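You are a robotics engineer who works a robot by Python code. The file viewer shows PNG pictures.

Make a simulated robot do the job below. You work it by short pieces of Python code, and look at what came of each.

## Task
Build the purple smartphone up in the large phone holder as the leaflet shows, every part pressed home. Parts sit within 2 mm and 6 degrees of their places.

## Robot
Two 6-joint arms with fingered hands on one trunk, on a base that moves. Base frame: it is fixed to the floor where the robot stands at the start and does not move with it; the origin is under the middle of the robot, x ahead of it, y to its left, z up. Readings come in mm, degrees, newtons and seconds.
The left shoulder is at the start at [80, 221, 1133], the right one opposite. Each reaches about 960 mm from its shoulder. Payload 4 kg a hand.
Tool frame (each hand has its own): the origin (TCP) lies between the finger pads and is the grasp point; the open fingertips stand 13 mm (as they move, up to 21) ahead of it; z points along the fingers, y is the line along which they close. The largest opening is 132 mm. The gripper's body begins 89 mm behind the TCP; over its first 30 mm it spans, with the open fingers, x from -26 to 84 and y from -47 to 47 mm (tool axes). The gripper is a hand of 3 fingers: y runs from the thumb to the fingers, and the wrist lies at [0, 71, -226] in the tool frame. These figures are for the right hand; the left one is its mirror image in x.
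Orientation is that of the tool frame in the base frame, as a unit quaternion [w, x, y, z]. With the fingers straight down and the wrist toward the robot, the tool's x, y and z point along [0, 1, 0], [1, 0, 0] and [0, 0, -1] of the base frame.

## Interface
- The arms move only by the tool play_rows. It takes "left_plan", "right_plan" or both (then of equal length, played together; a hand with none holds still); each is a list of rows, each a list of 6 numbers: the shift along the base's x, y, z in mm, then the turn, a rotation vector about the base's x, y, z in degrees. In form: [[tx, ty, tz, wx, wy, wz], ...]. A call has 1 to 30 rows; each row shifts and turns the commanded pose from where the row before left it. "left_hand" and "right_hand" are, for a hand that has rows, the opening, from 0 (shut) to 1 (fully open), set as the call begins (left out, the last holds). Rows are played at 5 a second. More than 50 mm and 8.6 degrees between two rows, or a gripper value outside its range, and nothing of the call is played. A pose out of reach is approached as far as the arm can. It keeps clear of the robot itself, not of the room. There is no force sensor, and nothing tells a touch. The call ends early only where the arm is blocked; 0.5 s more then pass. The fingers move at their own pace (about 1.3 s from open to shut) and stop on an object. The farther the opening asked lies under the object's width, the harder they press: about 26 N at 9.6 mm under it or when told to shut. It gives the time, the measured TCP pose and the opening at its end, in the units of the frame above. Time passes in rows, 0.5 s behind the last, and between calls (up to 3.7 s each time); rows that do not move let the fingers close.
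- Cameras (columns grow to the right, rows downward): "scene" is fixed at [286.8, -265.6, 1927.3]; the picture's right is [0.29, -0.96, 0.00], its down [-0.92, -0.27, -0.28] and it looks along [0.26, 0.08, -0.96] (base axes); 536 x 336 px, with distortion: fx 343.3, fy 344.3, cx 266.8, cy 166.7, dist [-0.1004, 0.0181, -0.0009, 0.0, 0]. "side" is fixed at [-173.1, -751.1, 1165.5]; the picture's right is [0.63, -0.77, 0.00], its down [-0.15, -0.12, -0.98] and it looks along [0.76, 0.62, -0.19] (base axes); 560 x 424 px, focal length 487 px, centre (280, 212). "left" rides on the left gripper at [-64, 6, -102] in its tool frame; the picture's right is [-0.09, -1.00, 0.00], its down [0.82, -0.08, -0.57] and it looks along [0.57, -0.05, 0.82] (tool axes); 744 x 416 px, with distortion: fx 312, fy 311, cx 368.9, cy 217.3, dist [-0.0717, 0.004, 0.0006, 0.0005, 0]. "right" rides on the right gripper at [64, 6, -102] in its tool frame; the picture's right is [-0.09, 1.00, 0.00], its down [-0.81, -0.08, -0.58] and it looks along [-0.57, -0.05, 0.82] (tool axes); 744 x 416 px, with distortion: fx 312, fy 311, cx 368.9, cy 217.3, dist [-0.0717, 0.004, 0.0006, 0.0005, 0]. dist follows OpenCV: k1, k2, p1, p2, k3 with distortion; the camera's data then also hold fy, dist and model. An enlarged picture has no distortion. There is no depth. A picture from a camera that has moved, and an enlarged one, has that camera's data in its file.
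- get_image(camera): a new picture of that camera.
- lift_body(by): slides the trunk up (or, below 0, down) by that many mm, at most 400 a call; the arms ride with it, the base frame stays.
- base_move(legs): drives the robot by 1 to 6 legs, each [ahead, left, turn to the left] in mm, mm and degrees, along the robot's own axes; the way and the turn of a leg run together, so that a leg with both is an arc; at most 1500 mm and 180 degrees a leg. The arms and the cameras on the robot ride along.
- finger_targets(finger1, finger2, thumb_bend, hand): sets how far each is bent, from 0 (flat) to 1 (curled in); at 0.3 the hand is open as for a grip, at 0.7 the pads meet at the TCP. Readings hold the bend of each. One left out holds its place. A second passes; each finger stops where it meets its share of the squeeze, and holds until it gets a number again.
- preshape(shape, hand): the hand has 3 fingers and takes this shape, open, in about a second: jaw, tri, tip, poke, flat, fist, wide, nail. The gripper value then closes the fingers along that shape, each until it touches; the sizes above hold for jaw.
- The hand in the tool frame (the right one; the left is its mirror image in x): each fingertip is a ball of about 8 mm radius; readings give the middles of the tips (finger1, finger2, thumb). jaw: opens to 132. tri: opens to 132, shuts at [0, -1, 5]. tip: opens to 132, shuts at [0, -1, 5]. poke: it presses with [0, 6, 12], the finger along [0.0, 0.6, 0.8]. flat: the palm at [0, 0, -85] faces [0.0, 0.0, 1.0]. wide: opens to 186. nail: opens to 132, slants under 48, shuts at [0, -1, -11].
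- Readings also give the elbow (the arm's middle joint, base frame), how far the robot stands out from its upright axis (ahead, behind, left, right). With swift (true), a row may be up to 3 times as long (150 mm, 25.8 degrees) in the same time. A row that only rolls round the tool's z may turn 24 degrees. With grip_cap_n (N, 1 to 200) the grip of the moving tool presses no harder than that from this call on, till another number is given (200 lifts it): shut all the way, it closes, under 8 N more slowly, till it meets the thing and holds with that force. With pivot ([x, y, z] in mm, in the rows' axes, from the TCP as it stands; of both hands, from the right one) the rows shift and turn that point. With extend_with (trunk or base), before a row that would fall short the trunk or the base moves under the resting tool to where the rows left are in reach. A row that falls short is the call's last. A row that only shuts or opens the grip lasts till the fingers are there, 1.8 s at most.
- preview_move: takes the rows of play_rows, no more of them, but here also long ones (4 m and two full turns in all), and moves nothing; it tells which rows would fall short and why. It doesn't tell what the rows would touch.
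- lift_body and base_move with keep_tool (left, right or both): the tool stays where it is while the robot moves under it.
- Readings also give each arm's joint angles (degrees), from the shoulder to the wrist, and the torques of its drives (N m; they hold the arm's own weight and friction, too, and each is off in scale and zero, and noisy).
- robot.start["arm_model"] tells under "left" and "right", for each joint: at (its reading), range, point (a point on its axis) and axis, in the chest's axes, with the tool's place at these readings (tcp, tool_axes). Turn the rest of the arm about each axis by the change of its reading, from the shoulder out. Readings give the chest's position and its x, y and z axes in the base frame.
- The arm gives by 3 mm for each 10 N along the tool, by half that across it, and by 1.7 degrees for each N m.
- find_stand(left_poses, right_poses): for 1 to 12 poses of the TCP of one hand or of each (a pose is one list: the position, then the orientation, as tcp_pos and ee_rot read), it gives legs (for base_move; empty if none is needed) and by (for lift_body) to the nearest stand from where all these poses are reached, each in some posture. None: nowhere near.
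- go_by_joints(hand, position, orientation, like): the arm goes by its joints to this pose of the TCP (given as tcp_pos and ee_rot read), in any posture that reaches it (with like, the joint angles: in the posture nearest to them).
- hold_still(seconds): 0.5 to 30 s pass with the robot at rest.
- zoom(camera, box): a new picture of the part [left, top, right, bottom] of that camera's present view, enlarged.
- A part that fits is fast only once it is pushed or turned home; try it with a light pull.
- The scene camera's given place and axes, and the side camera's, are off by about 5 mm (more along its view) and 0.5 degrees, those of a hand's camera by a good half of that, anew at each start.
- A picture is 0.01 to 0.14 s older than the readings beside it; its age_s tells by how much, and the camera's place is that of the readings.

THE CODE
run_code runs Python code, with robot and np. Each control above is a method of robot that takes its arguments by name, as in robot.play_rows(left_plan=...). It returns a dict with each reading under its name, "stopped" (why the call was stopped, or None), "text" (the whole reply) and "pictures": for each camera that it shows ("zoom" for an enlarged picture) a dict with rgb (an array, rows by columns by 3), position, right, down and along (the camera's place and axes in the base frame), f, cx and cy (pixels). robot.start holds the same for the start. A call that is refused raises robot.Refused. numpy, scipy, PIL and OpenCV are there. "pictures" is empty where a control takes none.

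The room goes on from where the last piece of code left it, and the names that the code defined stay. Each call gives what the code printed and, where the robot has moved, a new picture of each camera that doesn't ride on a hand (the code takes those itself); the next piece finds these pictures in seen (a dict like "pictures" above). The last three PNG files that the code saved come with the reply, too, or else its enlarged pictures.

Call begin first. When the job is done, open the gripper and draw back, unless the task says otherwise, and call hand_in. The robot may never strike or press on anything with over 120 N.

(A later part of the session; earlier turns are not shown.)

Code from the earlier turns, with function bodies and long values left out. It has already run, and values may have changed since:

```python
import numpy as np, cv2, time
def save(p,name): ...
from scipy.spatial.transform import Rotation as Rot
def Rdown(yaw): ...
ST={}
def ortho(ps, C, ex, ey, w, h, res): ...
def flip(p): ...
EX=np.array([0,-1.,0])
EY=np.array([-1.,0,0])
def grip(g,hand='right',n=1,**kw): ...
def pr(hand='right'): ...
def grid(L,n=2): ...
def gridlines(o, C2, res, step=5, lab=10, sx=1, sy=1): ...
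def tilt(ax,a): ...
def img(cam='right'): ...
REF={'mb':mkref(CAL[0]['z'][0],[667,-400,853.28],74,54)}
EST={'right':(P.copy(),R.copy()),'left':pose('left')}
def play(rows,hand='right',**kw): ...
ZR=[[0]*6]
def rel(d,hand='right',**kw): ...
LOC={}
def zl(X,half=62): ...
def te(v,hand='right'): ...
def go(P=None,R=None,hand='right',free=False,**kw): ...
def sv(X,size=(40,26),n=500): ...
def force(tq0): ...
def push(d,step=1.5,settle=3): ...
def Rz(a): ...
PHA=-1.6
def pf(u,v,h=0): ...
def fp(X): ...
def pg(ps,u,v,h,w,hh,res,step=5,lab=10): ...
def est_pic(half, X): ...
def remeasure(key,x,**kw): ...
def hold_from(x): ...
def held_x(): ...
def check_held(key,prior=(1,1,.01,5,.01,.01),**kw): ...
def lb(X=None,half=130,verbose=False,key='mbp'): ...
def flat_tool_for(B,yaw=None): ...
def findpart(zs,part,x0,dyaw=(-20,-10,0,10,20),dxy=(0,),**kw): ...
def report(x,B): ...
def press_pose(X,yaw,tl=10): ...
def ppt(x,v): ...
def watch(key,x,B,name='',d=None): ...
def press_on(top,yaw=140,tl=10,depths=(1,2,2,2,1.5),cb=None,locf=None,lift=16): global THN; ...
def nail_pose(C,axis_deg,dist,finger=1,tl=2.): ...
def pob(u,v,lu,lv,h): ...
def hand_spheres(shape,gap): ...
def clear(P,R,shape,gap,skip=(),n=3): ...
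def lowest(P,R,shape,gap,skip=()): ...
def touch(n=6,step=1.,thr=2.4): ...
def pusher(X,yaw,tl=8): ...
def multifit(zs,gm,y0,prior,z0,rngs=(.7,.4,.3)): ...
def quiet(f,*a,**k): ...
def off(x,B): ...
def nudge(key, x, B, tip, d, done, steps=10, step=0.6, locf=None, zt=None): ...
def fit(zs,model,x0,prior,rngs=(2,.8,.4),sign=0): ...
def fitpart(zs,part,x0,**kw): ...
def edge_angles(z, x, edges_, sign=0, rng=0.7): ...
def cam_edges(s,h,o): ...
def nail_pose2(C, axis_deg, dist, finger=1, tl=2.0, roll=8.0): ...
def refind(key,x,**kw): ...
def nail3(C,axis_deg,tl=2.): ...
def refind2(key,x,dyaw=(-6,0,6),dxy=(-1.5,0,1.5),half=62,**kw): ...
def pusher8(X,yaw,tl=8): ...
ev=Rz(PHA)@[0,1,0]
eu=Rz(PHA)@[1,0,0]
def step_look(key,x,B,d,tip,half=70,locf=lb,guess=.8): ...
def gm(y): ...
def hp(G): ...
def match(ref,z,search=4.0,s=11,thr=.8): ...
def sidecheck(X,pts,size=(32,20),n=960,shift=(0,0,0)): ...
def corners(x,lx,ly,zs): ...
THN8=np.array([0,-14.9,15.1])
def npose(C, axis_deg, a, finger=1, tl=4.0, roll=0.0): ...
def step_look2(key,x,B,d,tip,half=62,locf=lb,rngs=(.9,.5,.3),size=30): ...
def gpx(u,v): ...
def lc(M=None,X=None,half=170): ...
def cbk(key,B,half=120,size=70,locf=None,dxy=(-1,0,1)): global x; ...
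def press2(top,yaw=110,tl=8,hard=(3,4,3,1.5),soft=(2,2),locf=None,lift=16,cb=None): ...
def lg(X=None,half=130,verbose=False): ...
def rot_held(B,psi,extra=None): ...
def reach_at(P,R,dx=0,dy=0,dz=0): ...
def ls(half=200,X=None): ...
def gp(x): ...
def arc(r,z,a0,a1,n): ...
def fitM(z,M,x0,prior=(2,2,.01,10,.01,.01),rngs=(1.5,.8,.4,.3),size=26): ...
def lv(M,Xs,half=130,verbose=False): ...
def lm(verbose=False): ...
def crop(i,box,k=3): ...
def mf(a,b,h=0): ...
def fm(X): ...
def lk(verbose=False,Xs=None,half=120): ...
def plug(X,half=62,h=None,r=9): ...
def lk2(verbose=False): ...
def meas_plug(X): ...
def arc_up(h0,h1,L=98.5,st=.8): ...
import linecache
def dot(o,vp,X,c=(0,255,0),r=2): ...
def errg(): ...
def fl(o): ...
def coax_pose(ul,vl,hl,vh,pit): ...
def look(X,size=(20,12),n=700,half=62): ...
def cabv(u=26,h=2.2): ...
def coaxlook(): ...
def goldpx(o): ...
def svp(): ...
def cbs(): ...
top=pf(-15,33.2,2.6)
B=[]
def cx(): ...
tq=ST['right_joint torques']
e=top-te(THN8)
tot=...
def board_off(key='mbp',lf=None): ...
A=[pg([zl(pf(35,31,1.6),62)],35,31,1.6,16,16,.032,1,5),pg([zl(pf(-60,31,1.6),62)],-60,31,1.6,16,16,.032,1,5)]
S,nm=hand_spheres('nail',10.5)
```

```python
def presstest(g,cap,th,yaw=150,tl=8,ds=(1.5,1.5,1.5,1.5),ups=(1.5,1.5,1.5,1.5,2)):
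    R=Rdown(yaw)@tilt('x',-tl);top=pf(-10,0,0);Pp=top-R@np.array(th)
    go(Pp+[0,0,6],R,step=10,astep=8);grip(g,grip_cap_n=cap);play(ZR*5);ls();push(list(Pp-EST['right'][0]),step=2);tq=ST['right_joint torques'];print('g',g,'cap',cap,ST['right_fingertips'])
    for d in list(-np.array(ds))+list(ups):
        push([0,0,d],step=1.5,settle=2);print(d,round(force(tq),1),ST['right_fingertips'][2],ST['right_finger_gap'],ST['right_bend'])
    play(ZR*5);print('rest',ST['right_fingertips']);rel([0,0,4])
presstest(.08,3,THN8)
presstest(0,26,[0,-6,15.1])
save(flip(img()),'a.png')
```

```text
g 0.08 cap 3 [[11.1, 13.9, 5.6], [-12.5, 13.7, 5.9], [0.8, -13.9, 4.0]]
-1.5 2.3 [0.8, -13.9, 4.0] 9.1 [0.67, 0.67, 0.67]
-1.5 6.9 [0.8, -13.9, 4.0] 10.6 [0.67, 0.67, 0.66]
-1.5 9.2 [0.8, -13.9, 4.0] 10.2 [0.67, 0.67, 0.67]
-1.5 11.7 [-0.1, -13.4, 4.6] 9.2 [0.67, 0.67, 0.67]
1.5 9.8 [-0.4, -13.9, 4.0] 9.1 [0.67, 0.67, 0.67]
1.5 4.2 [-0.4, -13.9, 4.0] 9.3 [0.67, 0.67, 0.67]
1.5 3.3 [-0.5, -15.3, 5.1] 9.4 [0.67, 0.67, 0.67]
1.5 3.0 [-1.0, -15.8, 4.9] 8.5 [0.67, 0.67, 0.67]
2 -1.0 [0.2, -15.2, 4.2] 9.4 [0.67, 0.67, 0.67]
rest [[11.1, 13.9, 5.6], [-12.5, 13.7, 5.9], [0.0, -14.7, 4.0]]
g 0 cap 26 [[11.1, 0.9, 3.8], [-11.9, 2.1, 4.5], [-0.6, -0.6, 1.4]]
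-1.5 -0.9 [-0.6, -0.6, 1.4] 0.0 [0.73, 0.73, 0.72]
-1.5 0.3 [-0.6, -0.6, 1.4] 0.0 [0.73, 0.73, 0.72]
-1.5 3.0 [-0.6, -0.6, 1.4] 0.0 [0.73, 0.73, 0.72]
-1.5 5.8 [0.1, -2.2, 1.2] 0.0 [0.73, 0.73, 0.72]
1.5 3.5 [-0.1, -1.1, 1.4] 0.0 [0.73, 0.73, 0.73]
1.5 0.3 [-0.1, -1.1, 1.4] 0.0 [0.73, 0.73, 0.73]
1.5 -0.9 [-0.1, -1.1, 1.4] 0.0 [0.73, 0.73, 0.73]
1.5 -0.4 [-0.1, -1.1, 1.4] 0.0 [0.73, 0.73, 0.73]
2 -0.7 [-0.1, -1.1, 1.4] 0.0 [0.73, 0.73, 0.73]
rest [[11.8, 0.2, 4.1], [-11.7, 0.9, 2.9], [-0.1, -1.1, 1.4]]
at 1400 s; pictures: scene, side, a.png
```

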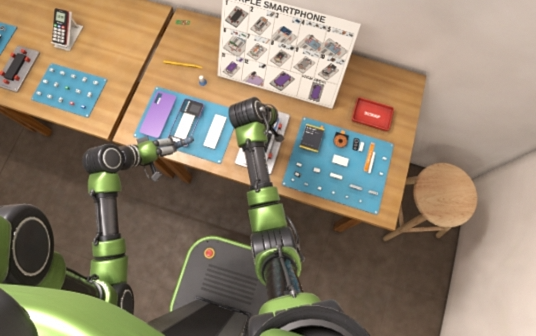

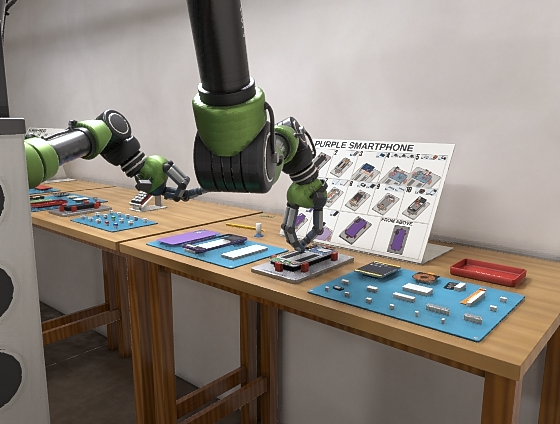

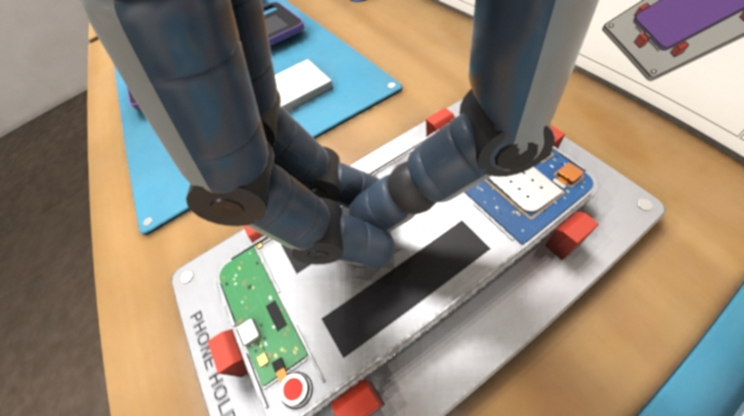

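```python
def presstest2(g,cap,th,yaw=178,tl=8):
    R=Rdown(yaw)@tilt('x',-tl);top=pf(-10,0,0);Pp=top-R@np.array(th)
    go(Pp+[0,0,6],R,step=10,astep=8);grip(g,grip_cap_n=cap);play(ZR*5);ls();push(list(Pp-EST['right'][0]),step=2);tq=ST['right_joint torques'];print('g',g,'cap',cap,ST['right_fingertips'])
    A=[flip(zl(te([0,0,5]),80))] if 0 else []
    def snap(): 
        z=est_pic(80,te([0,-8,5]));A.append(cv2.resize(flip(z),None,fx=.5,fy=.5,interpolation=cv2.INTER_AREA))
    snap()
    for d in (1.2,1.2,1.5,1.5): push([0,0,-d],step=1);print(round(force(tq),1),ST['right_fingertips'][2],end='|')
    snap();push([0,0,7.9],step=2);print('\nup',ST['right_fingertips'],ST['right_finger_gap']);snap()
    play(ZR*5);print('rest',ST['right_fingertips']);snap();rel([0,0,4]);return A
A=presstest2(.08,3,THN8)+presstest2(.08,200,THN8)
save(grid(A,4),'a.png')
```

```text
g 0.08 cap 3 [[11.8, 13.0, 5.0], [-12.0, 12.7, 4.4], [-0.3, -13.4, 3.6]]
-0.2 [-0.3, -13.4, 3.6]|2.0 [-0.3, -13.4, 3.6]|5.8 [-0.3, -13.4, 3.6]|7.2 [-0.3, -13.5, 2.3]|
up [[11.8, 13.0, 5.0], [-12.0, 12.7, 4.4], [-0.3, -15.0, 5.2]] 9.9
rest [[11.8, 13.0, 5.0], [-12.0, 12.7, 4.4], [0.4, -13.9, 3.7]]
g 0.08 cap 200 [[11.8, 13.0, 5.0], [-12.0, 12.7, 4.4], [0.4, -13.9, 3.7]]
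0.8 [0.4, -13.9, 3.7]|3.7 [0.4, -13.9, 3.7]|6.5 [0.4, -13.9, 3.7]|8.6 [0.1, -13.9, 3.5]|
up [[11.8, 13.0, 5.0], [-12.0, 12.7, 4.4], [-0.2, -15.4, 4.4]] 9.8
rest [[11.8, 13.0, 5.0], [-12.0, 12.7, 4.4], [-0.4, -15.4, 4.5]]
at 1428 s; pictures: scene, side, a.png
```

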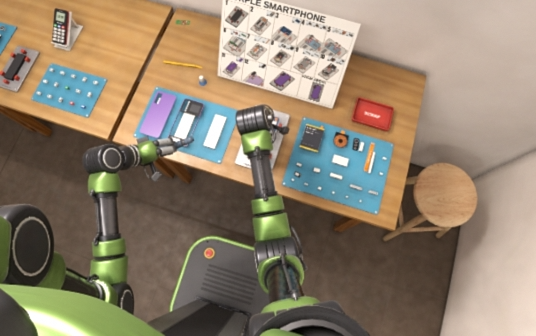

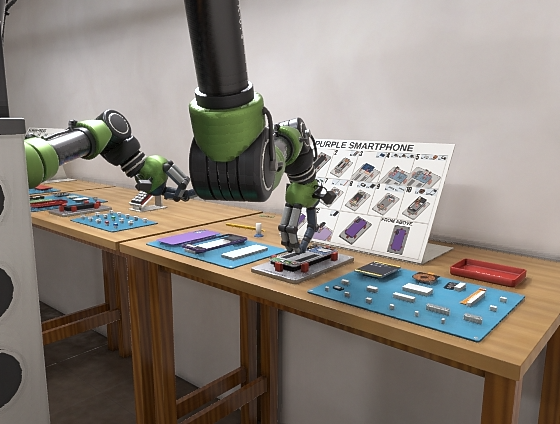

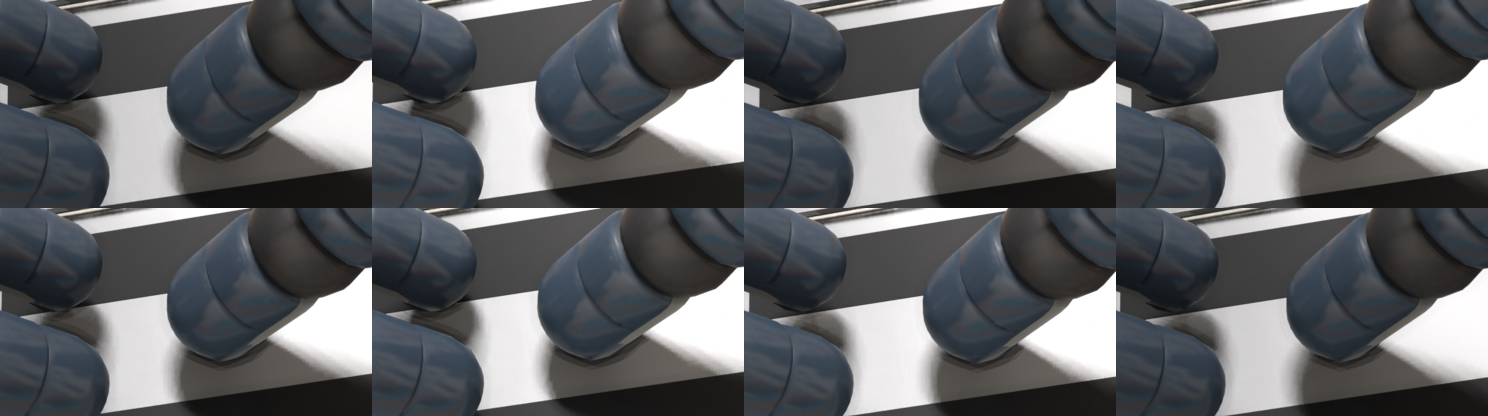

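```python
def board_look(name=None):
    ls();z=zl(pf(33,28,1),62);return pg([z],33,30,1.,14,10,.028,1,5)
def tap(top,yaw=178,tl=3,depth=3.5,hold=2,locf=None,lift=8,slant=(0,0,0),pre=True,cb=None):
    locf=locf or ls;R=Rdown(yaw)@tilt('x',-tl);Pp=np.array(top,float)-R@THN8
    if pre:
        go(Pp+[0,0,8],R,step=8,astep=8,right_hand=.08);locf()
    go(Pp+[0,0,2],R,step=3);locf();e=top-te(THN8);push(list(e*[.7,.7,1]+[0,0,.3]),step=1,settle=1);tq=ST['right_joint torques']
    d=np.array([0,0,-depth-.3])+np.array(slant)*depth;n=int(np.ceil(depth/1.5))
    play([list(d/n)+[0,0,0]]*n+ZR*hold);f=force(tq)
    if cb: cb()
    play([list(-d/(n+1))+[0,0,0]]*(n+1)+[[0,0,1.2,0,0,0]]*2+ZR*1);print('tap F',round(f,1))
    if lift: rel([0,0,lift],step=5)
    return f
grip(.08,grip_cap_n=200)
R=Rdown(178)@tilt('x',-3);Pp=pf(55,6,1)-R@THN8;print(clear(Pp,R,'jaw',10.5,n=5))
go(Pp+[0,0,12],R,step=10);A=[board_look()]
tap(pf(55,6,1),178,3,3.5,locf=lb);A.append(board_look());save(grid(A),'a.png')
```

```text
[(0.1, 'board', 'thn'), (1.1, 'floor', 'thn'), (1.9, 'gold_c', 'thn'), (2.7, 'shield', 'thn'), (4.2, 'small', 'f2')]
tap F 5.8
at 1437 s; pictures: scene, side, a.png
```

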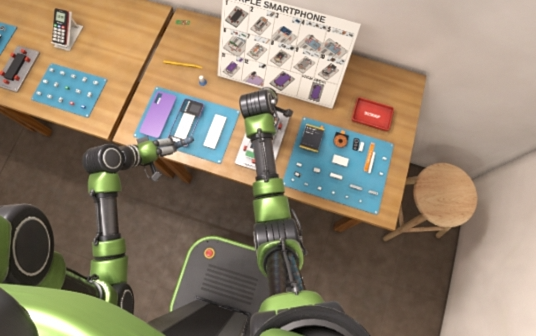

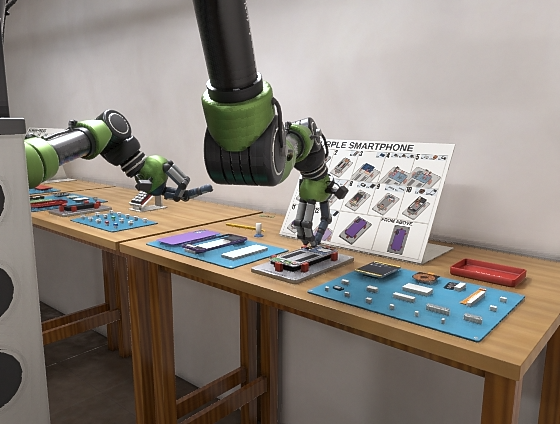

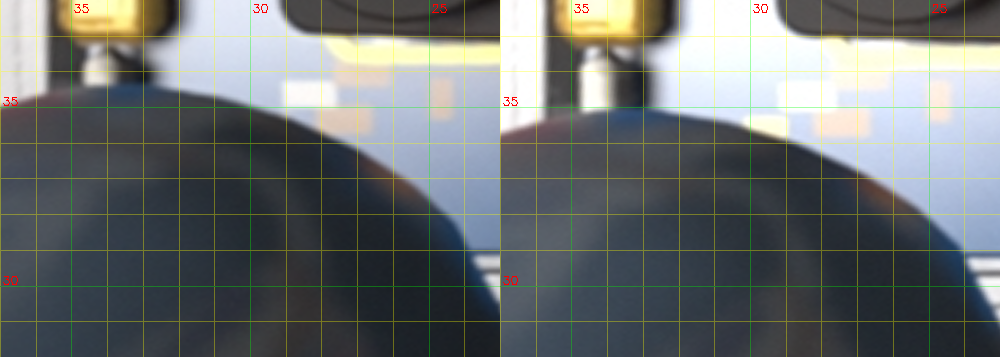

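```python
def bmeas():
    # features of the board against the rib, in one picture
    keep=EST['right'];ls();z=zl(pf(33,-18,1),62);o=ortho([z],pf(33,-18,1),Rz(PHA)@EX,Rz(PHA)@EY,20,12,.03);EST['right']=keep;return gridlines(o,(-18,33),.03,1,5,-1,-1)
R=Rdown(178)@tilt('x',-3);top=pf(55,5,1);Pp=top-R@THN8
go(Pp+[0,0,2],R,step=4);lb();A=[bmeas()];tq=ST['right_joint torques']
push(list(top-te(THN8)),step=1);push([0,0,-1.0]);print(force(tq));A.append(bmeas())
push(list(ev*2.0),step=.7);print(force(tq));A.append(bmeas());push([0,0,3],step=1);A.append(bmeas())
save(grid(A,2),'a.png');save(flip(LOC['p']),'b.png')
```

```text
1.30076520302328
0.7478034567808868
at 1444 s; pictures: scene, side, a.png, b.png
```

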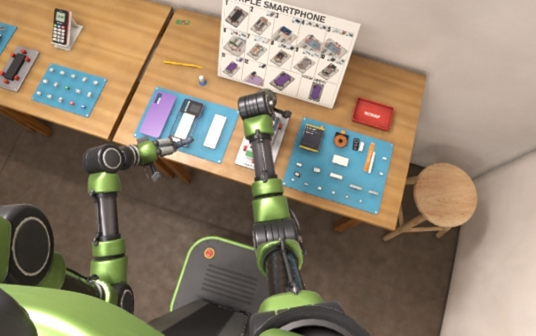

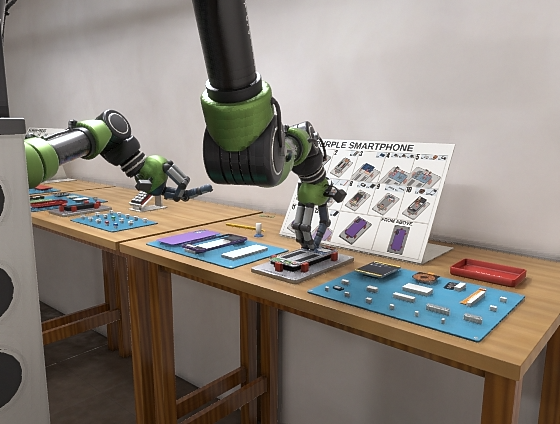

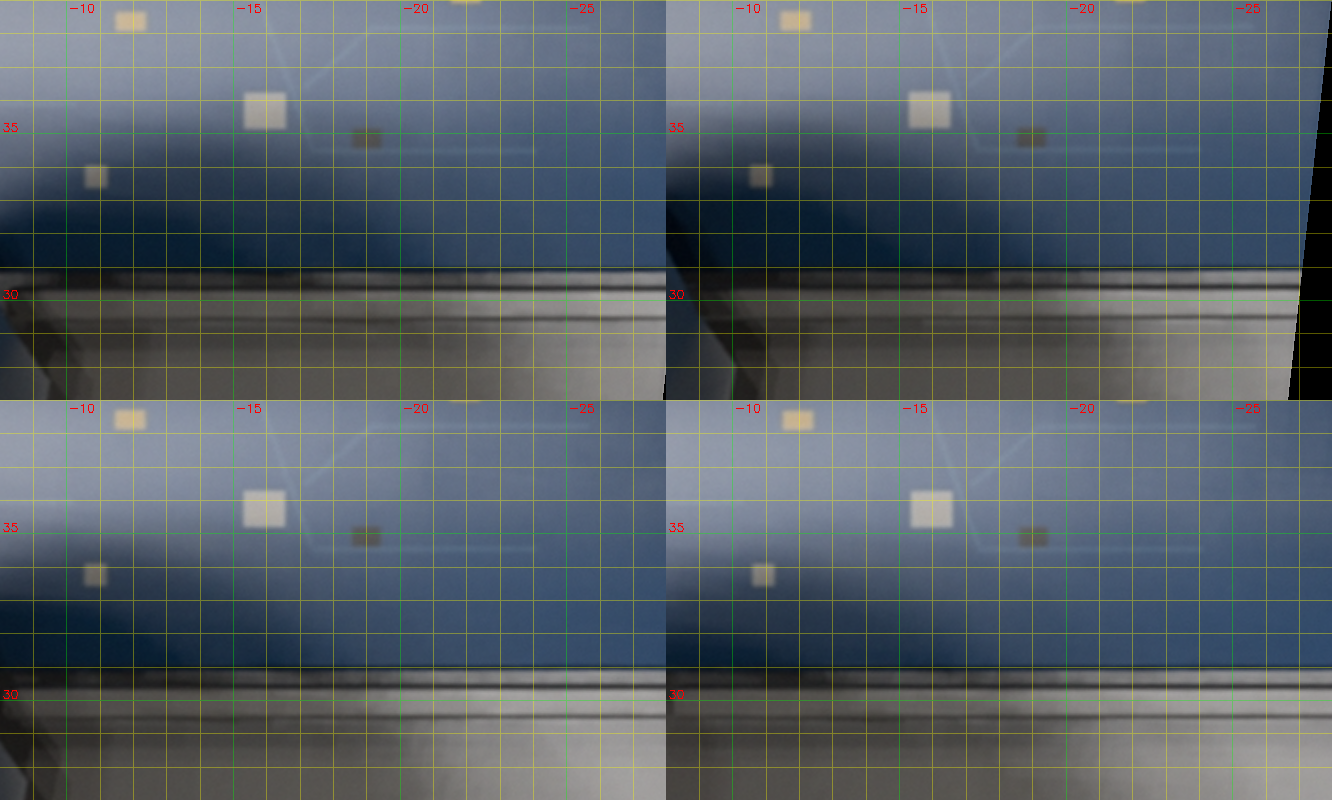

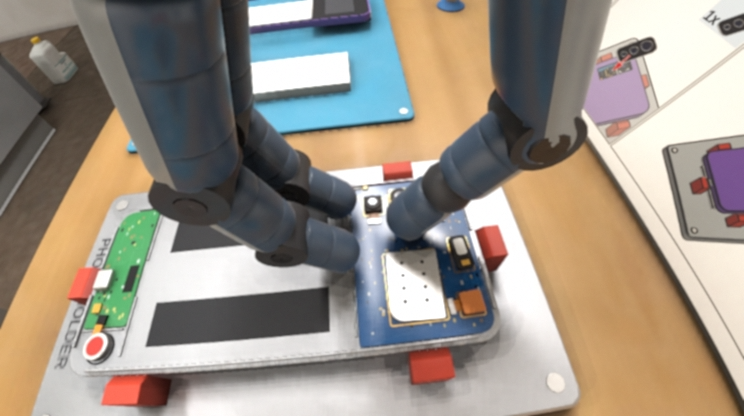

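```python
A=[bmeas()]
def cb1(): A.append(bmeas())
tap(pf(55,6,1),178,2,7.5,hold=3,locf=lb,lift=3,pre=False,cb=cb1,slant=-eu*.15);A.append(bmeas())
R=Rdown(178)@tilt('x',-2);top=pf(55,5,1);Pp=top-R@THN8
lb();go(Pp+[0,0,2],R,step=4);lb();tq=ST['right_joint torques']
push(list(top-te(THN8)),step=1);push([0,0,-1.8]);print(force(tq))
push(list(ev*3.0),step=1);print(force(tq));push([0,0,4],step=1);A.append(bmeas())
save(grid(A,2),'a.png')
```

```text
tap F 15.3
5.457863244148539
2.1156352893807853
at 1457 s; pictures: scene, side, a.png
```

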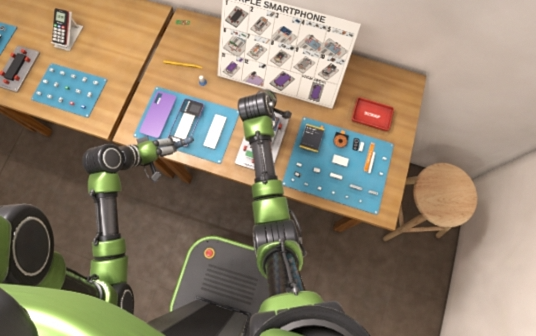

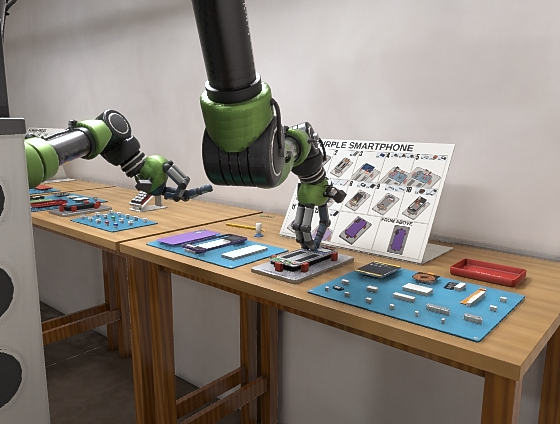

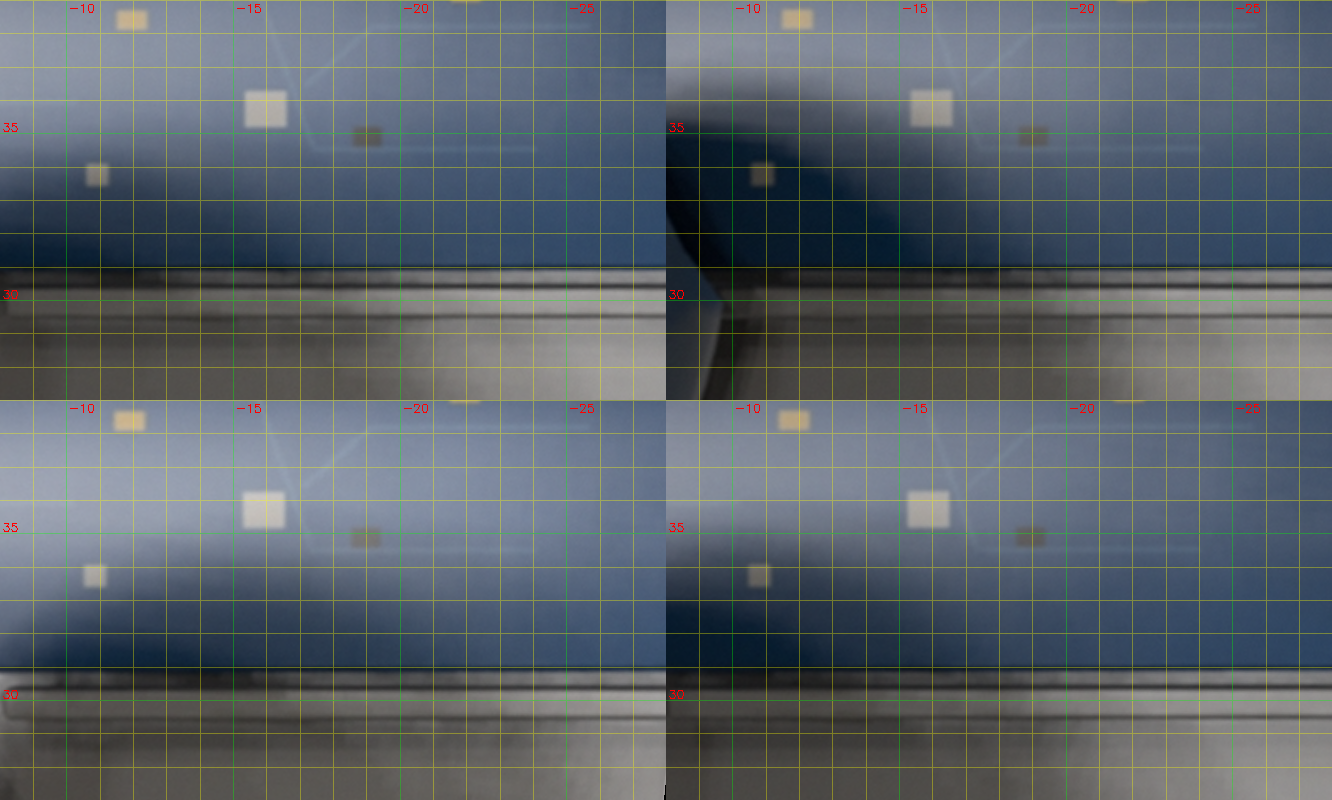

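```python
R=Rdown(178.4)@tilt('x',-3);top=pf(38.1,33.2,2.2);Pp=top-R@THN8;print(clear(Pp,R,'jaw',10.5,n=5),clear(Pp-eu*5.5,R,'jaw',10.5,n=5))
rel([0,0,8],step=5);go(Pp+[0,0,10],R,step=8);ls();go(Pp+[0,0,2],R,step=3);ls();print(fp(te(THN8)))
def svl(): return sv(pf(-59.5,33,1.5),(14,8),420)
def svu(): return sv(pf(37,33.4,3),(14,8),420)
B=[svl()];C=[svu()];tq=ST['right_joint torques']
e=top-te(THN8);push(list(e*[.7,.7,1]+[0,0,.3]),step=1)
for k in range(3):
    keep=EST['right'];ls();print(fp(te(THN8)),round(force(tq),1));EST['right']=keep;B.append(svl());C.append(svu())
    if k<2: push([0,0,-.6])
save(grid(B+C,4),'a.png')
```

```text
[(0.4, 'wallL', 'thn'), (1.1, 'small', 'th'), (1.3, 'board', 'thn'), (2.3, 'floor', 'thn'), (5.2, 'gold', 'th')] [(0.4, 'wallL', 'thn'), (1.3, 'board', 'thn'), (2.3, 'floor', 'thn'), (2.3, 'small', 'th'), (9.5, 'gold', 'th')]
[38.07 33.6   4.41]
[37.01 33.46  2.59] -0.2
[37.86 33.39  1.74] 1.5
[38.02 33.45  2.27] 3.2
at 1464 s; pictures: scene, side, a.png
```

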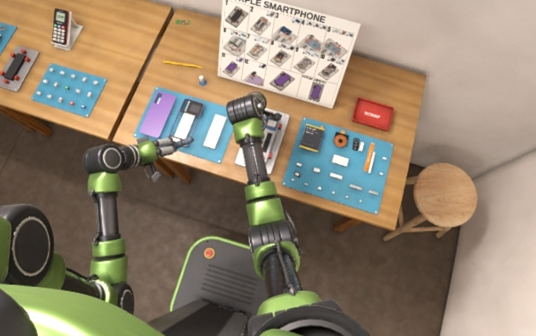

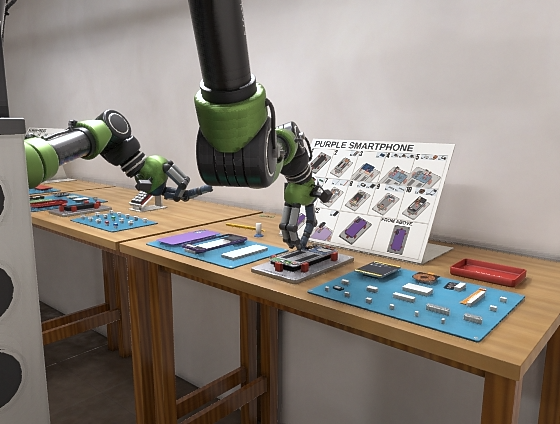

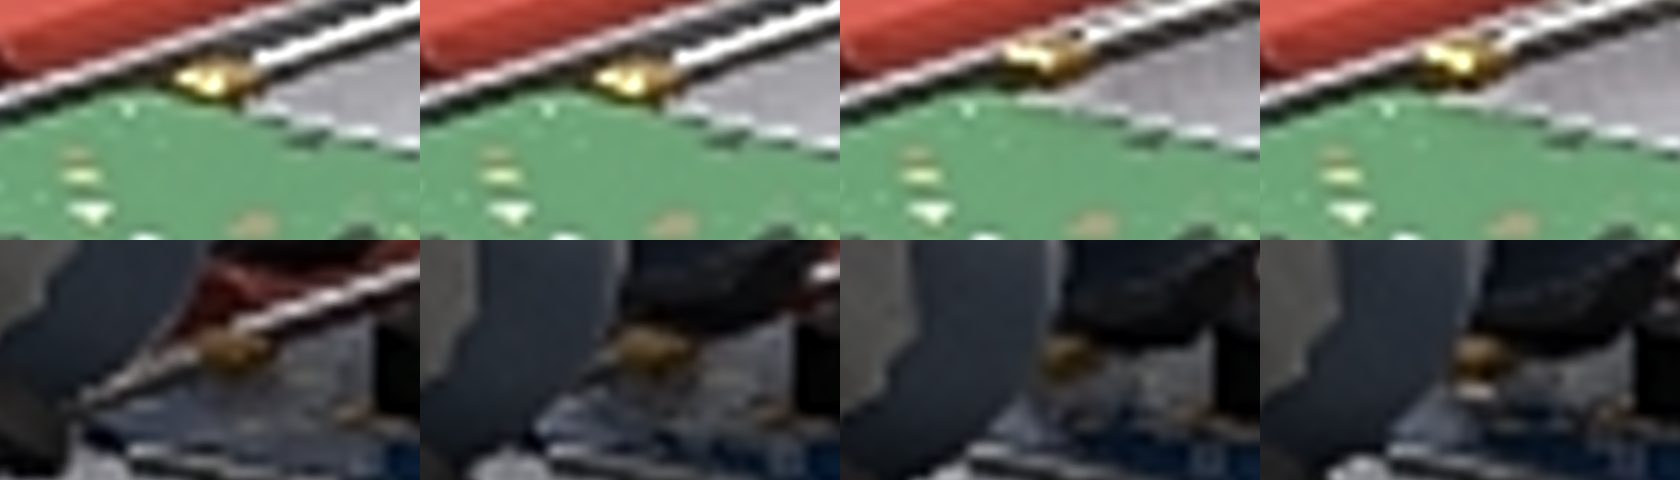

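```python
B=[];C=[]
for k in range(3):
    push(list(-eu*1.0),step=.5,settle=2);keep=EST['right'];ls();print(fp(te(THN8)),round(force(tq),1));EST['right']=keep;B.append(svl());C.append(svu())
save(grid(B+C,3),'a.png')
```

```text
[36.44 32.5   1.82] 3.5
[35.9  32.68  1.86] 3.9
[34.82 32.7   1.99] 3.2
at 1467 s; pictures: scene, side, a.png
```

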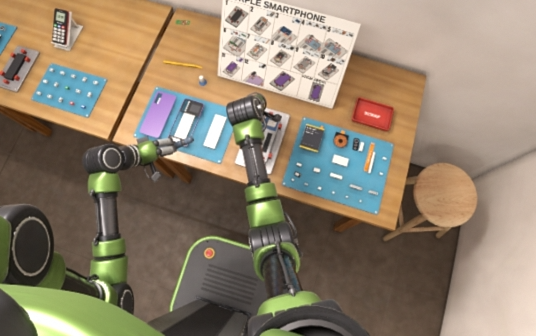

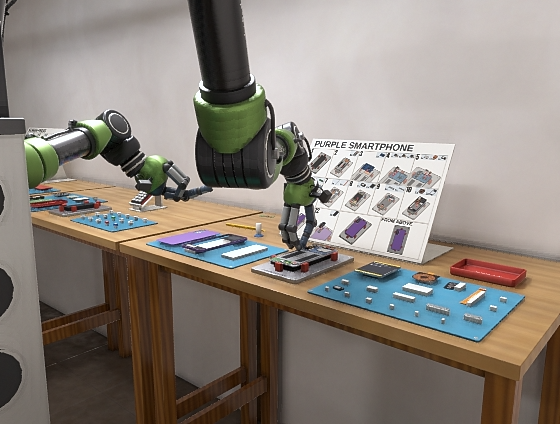

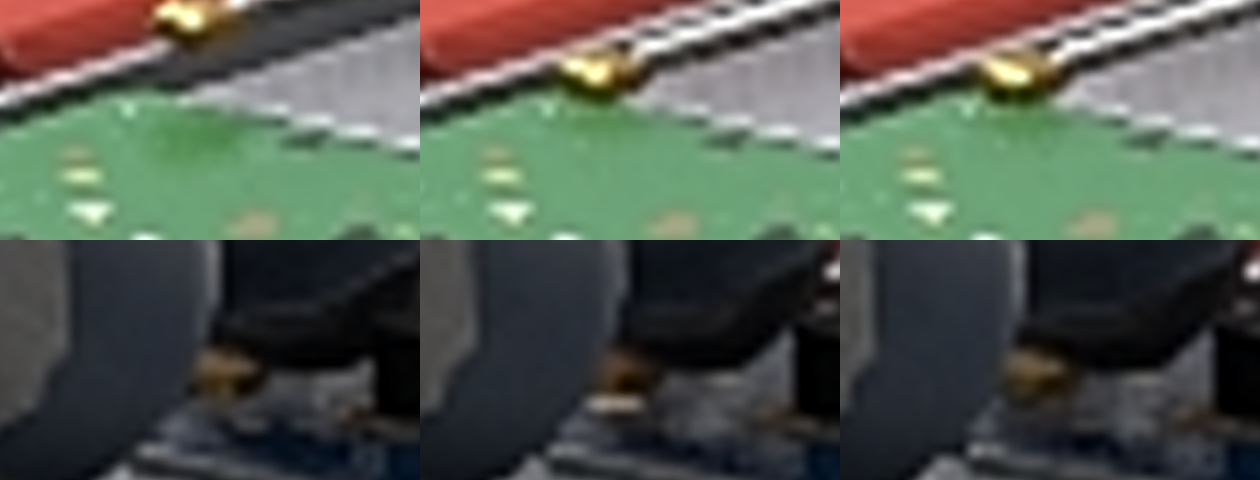

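```python
keep=EST['right'];ls();o=pg([zl(pf(-60,33,1.6),62)],-60,31,1.6,16,16,.032,1,5);EST['right']=keep;save(o,'a.png');pr();save(flip(LOC['p']),'b.png')
```

```text
[693.3, -104.2, 884.0] 11.1 jaw [0.67, 0.67, 0.66] [[11.8, 13.0, 5.0], [-12.0, 12.7, 4.4], [0.2, -14.7, 4.2]]
at 1467 s; pictures: a.png, b.png
```

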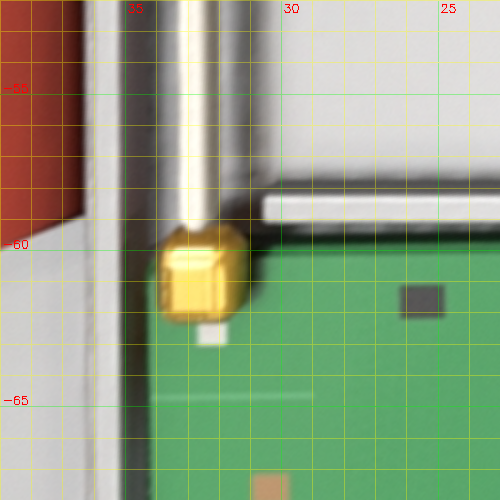

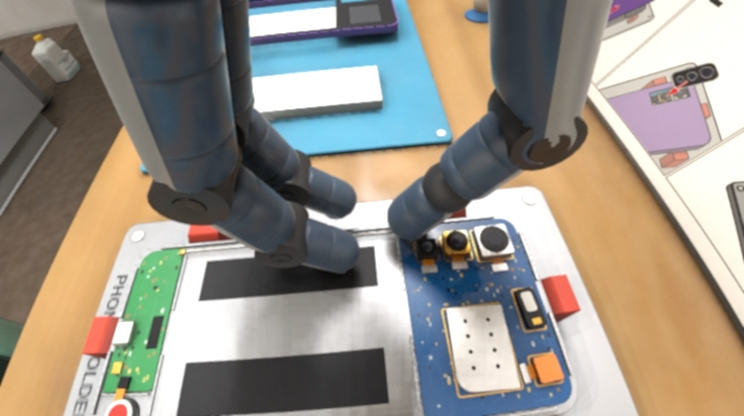

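```python
def lowp():
    keep=EST['right'];ls();z=zl(pf(-62,33,1.6),62);o=pg([z],-62,32,1.6,12,12,.04,1,5);t=fp(te(THN8));EST['right']=keep;print(t,round(force(tq),1));return o
A=[]
for k in range(2):
    push(list(-eu*1.0+ev*.25+[0,0,.15]),step=.5,settle=2);A.append(lowp())
save(grid(A,2),'a.png')
```

```text
[33.83 32.54  2.07] 3.4
[32.65 33.46  1.93] 1.2
at 1469 s; pictures: scene, side, a.png
```

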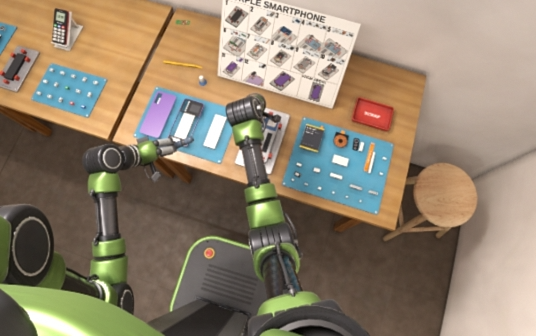

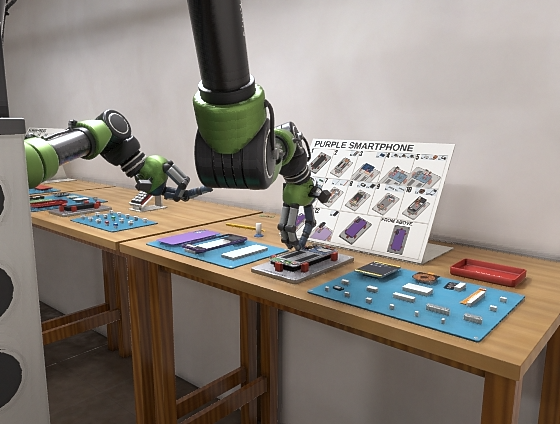

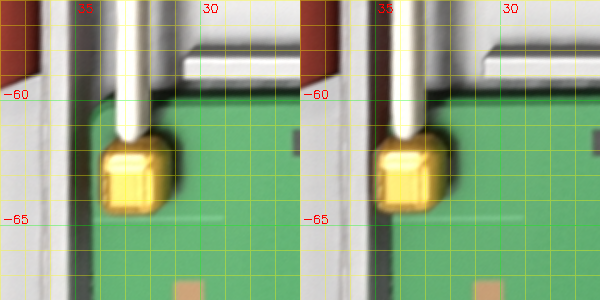

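```python
push([0,0,1.0],step=.4,settle=2);A=[lowp()];push([0,0,3],step=1,settle=1);A.append(lowp());rel([0,0,8],step=4)
go(pf(-8,25,26),Rdown(150),step=10,astep=8);ls()
def both():
    return [pg([zl(pf(33,33,1.6),62)],33,32,1.6,12,12,.04,1,5),pg([zl(pf(-62,33,1.6),62)],-62,32,1.6,12,12,.04,1,5)]
A+=both();save(grid(A,4),'a.png')
```

```text
[32.74 33.88  1.8 ] 0.3
[33.16 33.74  4.01] 1.4
at 1474 s; pictures: scene, side, a.png
```

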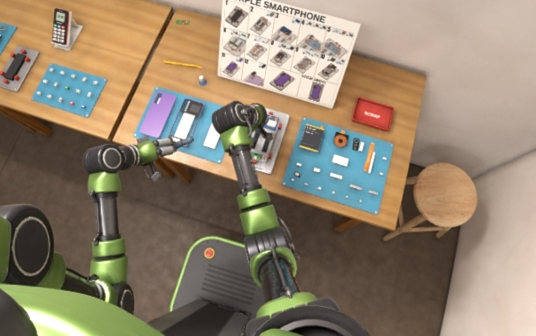

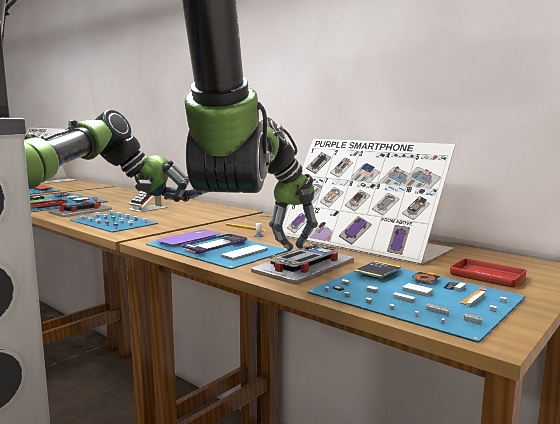

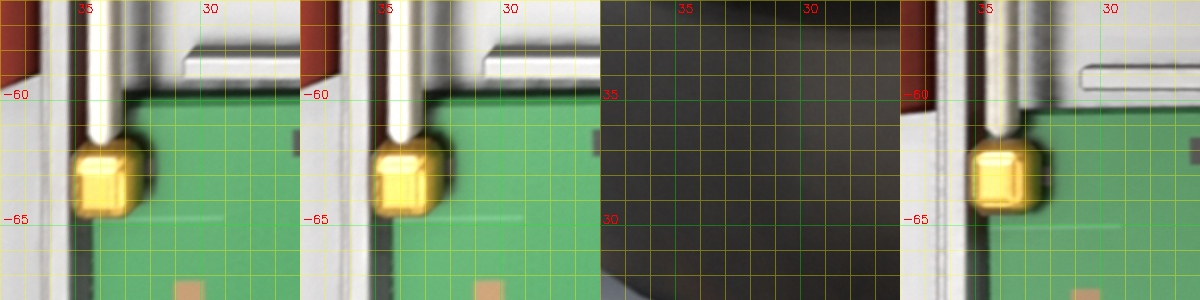

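```python
def upp():
    keep=EST['right'];ls();o=pg([zl(pf(32.6,33,1.6),62)],32,32,1.6,10,12,.035,1,5);t=fp(te(THN8));EST['right']=keep;print(t);return o
top=pf(-15,33.3,2.6);R=Rdown(178.4)@tilt('x',-2);Pp=top-R@THN8
go(Pp+[0,0,8],R,step=8,astep=8);ls();A=[upp()]
tap(top,178.4,2,3.8,hold=2,pre=False,lift=0,slant=-eu*.2);A.append(upp())
ls();tq=ST['right_joint torques'];push(list((top-te(THN8))*[.7,.7,1]),step=1);push([0,0,-.7]);print(force(tq));A.append(upp())
push(list(-eu*1.6),step=.8);print(force(tq));A.append(upp());push([0,0,4],step=1);A.append(upp())
save(grid(A,5),'a.png')
```

```text
[-15.01  33.36  10.74]
tap F 7.2
[-15.16  32.58   4.18]
-0.11747393137758204
[-15.34  33.35   2.73]
1.0611364971857353
[-16.96  33.13   2.62]
[-16.97  33.54   6.29]
at 1486 s; pictures: scene, side, a.png
```

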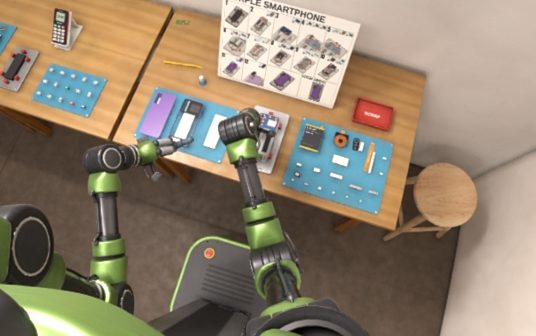

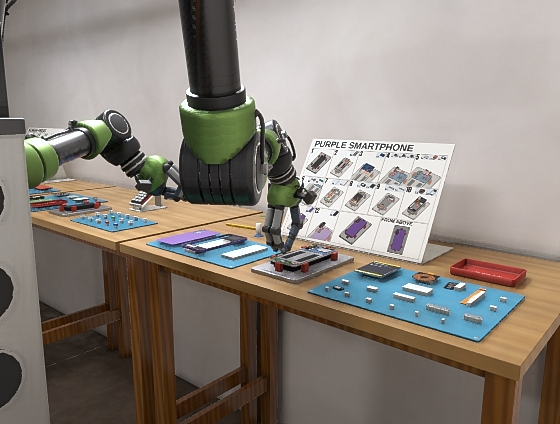

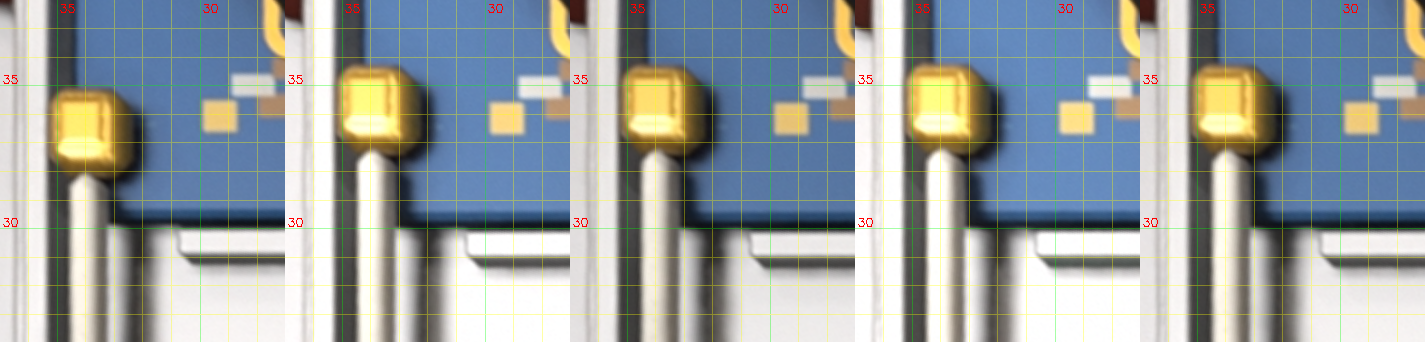

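```python
ls();top=pf(-15,33.5,2.6);push(list(top+[0,0,1]-te(THN8)),step=1.5);ls();tq=ST['right_joint torques'];push(list((top-te(THN8))*[.7,.7,1]),step=1);push([0,0,-1.2]);print(force(tq));A=[upp()]
push(list(-eu*1.2),step=.6);print(force(tq));A.append(upp());push(list(-eu*1.),step=.5);print(force(tq));A.append(upp());push([0,0,1.5],step=.5);A.append(upp());push([0,0,3],step=1);A.append(upp())
save(grid(A,5),'a.png')
```

```text
2.038185077623727
[-15.55  33.69   1.74]
3.021794060284213
[-16.45  33.66   2.15]
1.8647483079578937
[-17.33  33.52   2.07]
[-17.52  32.91   3.15]
[-17.62  33.62   5.77]
at 1495 s; pictures: scene, side, a.png
```

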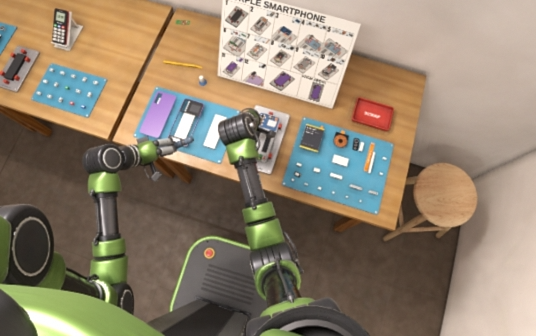

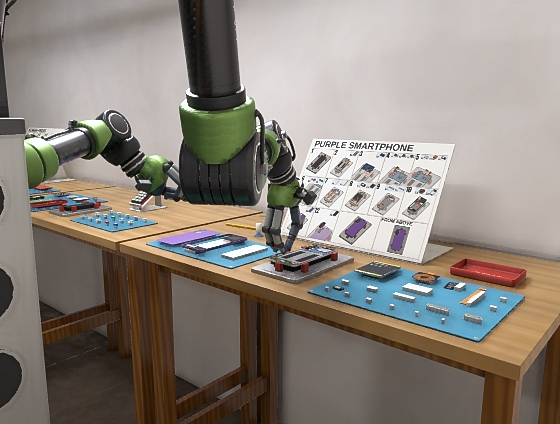

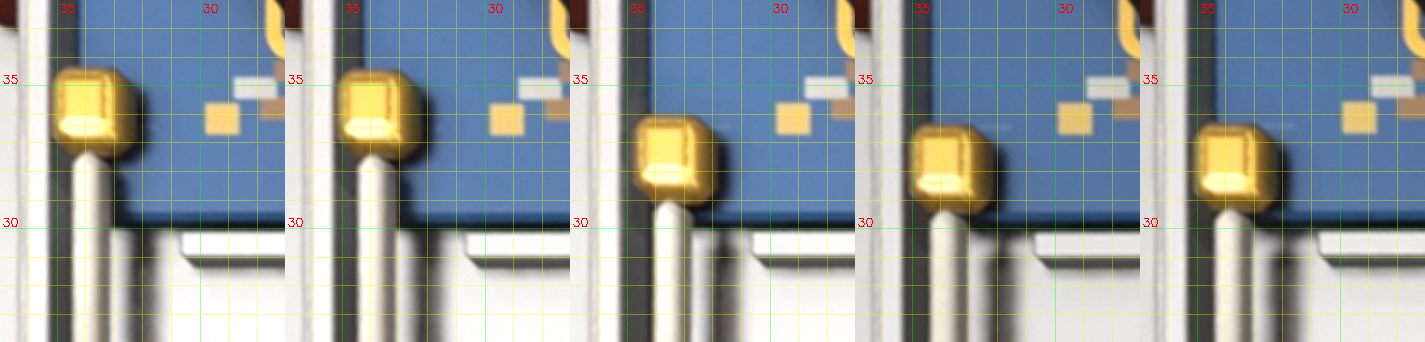

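```python
A=[]
def cb2(): A.append(upp())
top=pf(-15,33.3,2.6)
tap(top,178.4,2,3.8,hold=2,pre=False,lift=0,slant=-eu*.2,cb=cb2);A.append(upp())
play(ZR*5);A.append(upp())
save(grid(A,3),'a.png')
save(np.hstack([crop(7,(180,300,420,680),3),crop(8,(180,300,420,680),3)]),'b.png')
```

```text
[-14.94  33.35   1.54]
tap F 6.4
[-15.41  33.64   5.16]
[-15.4   33.61   5.31]
at 1500 s; pictures: scene, side, a.png, b.png
```

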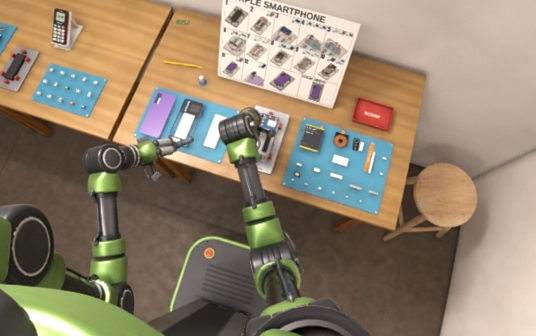

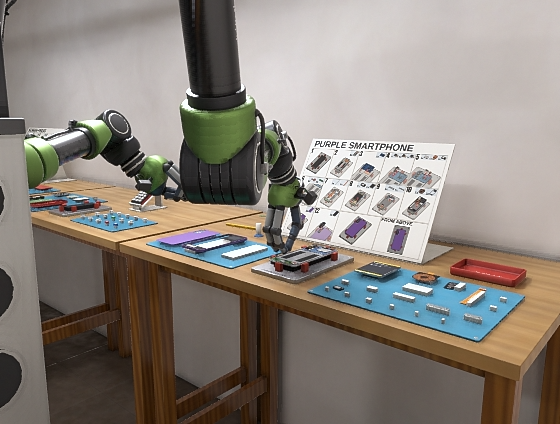

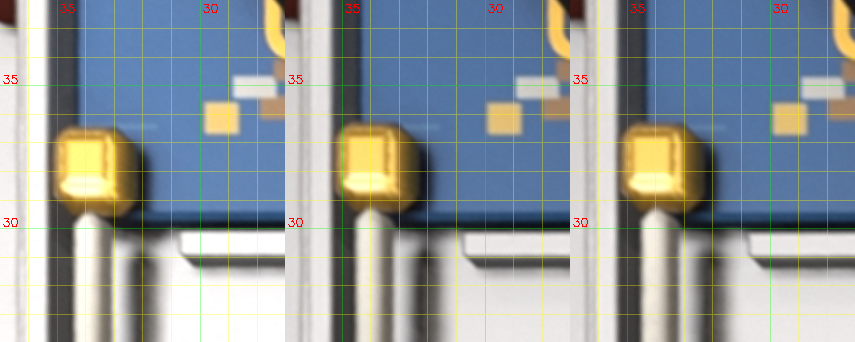

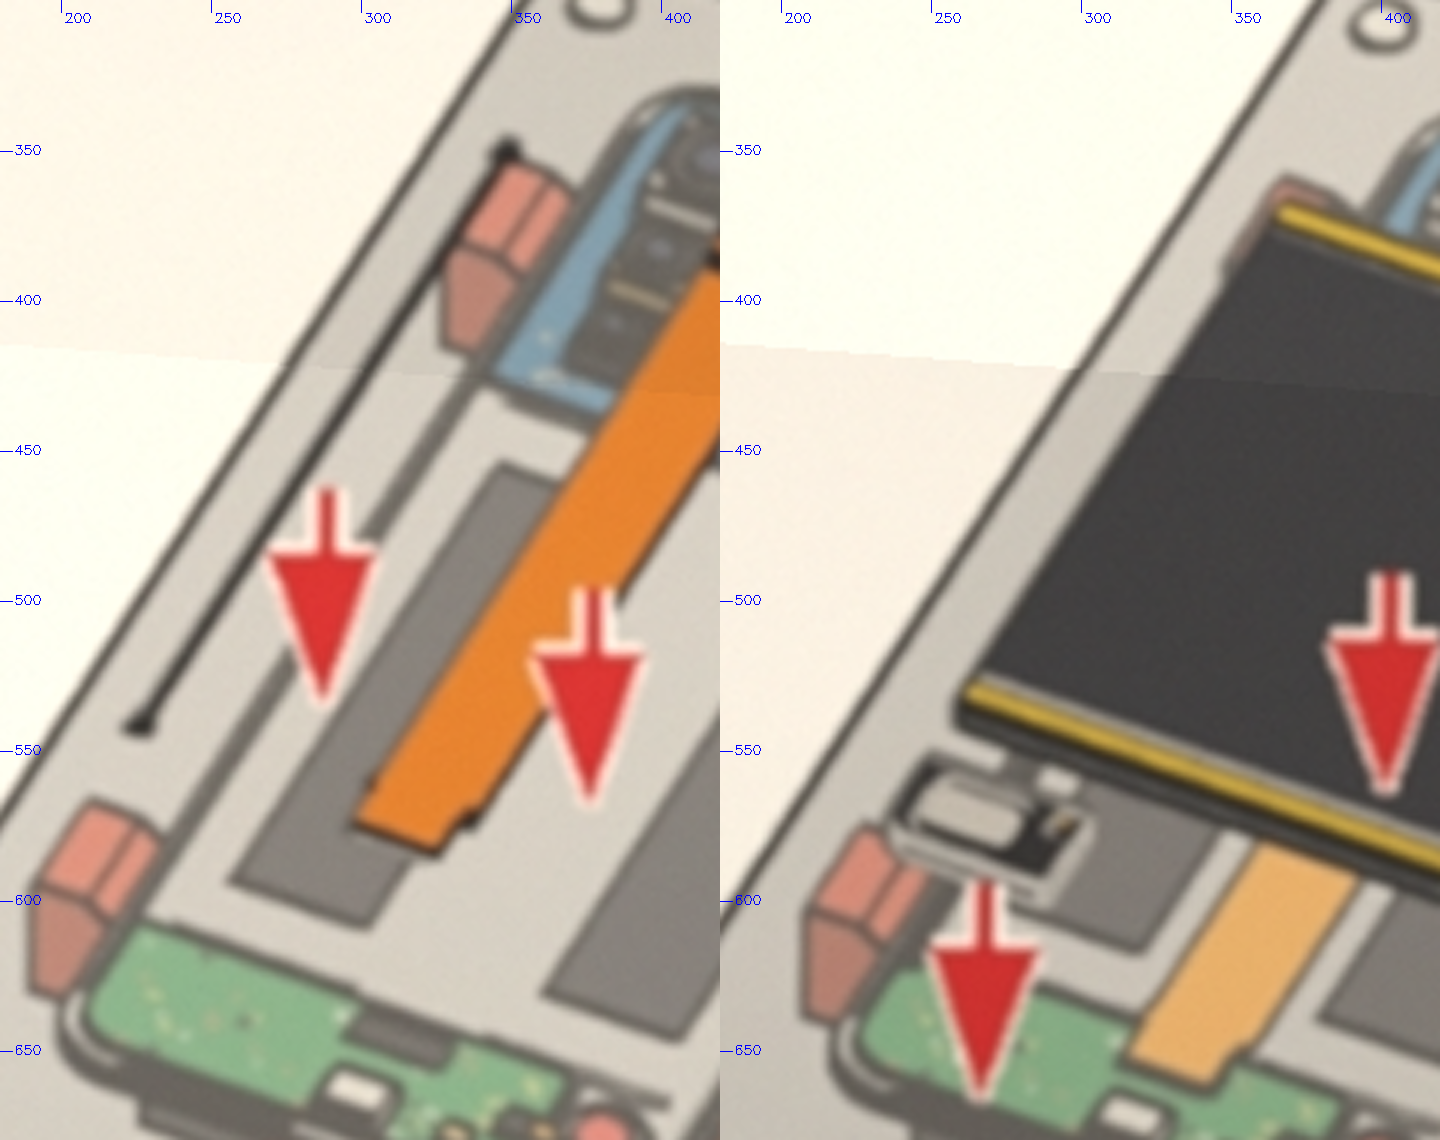

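```python
ls();top=pf(-16,33.5,2.6);push(list(top+[0,0,1]-te(THN8)),step=1.5);ls();tq=ST['right_joint torques'];push(list((top-te(THN8))*[.7,.7,1]),step=1);push([0,0,-1.0]);print(force(tq));A=[upp()]
for k in range(2): push(list(eu*1.1),step=.55);print(force(tq));A.append(upp())
push([0,0,1.5],step=.5);A.append(upp());push([0,0,3],step=1);A.append(upp())
save(grid(A,5),'a.png')
```

```text
0.41182578321879204
[-16.2   32.99   1.85]
-0.274034485402473
[-15.41  33.15   1.84]
1.8551107958703241
[-14.35  33.1    2.17]
[-14.3   33.26   2.56]
[-14.31  33.82   6.02]
at 1508 s; pictures: scene, side, a.png
```

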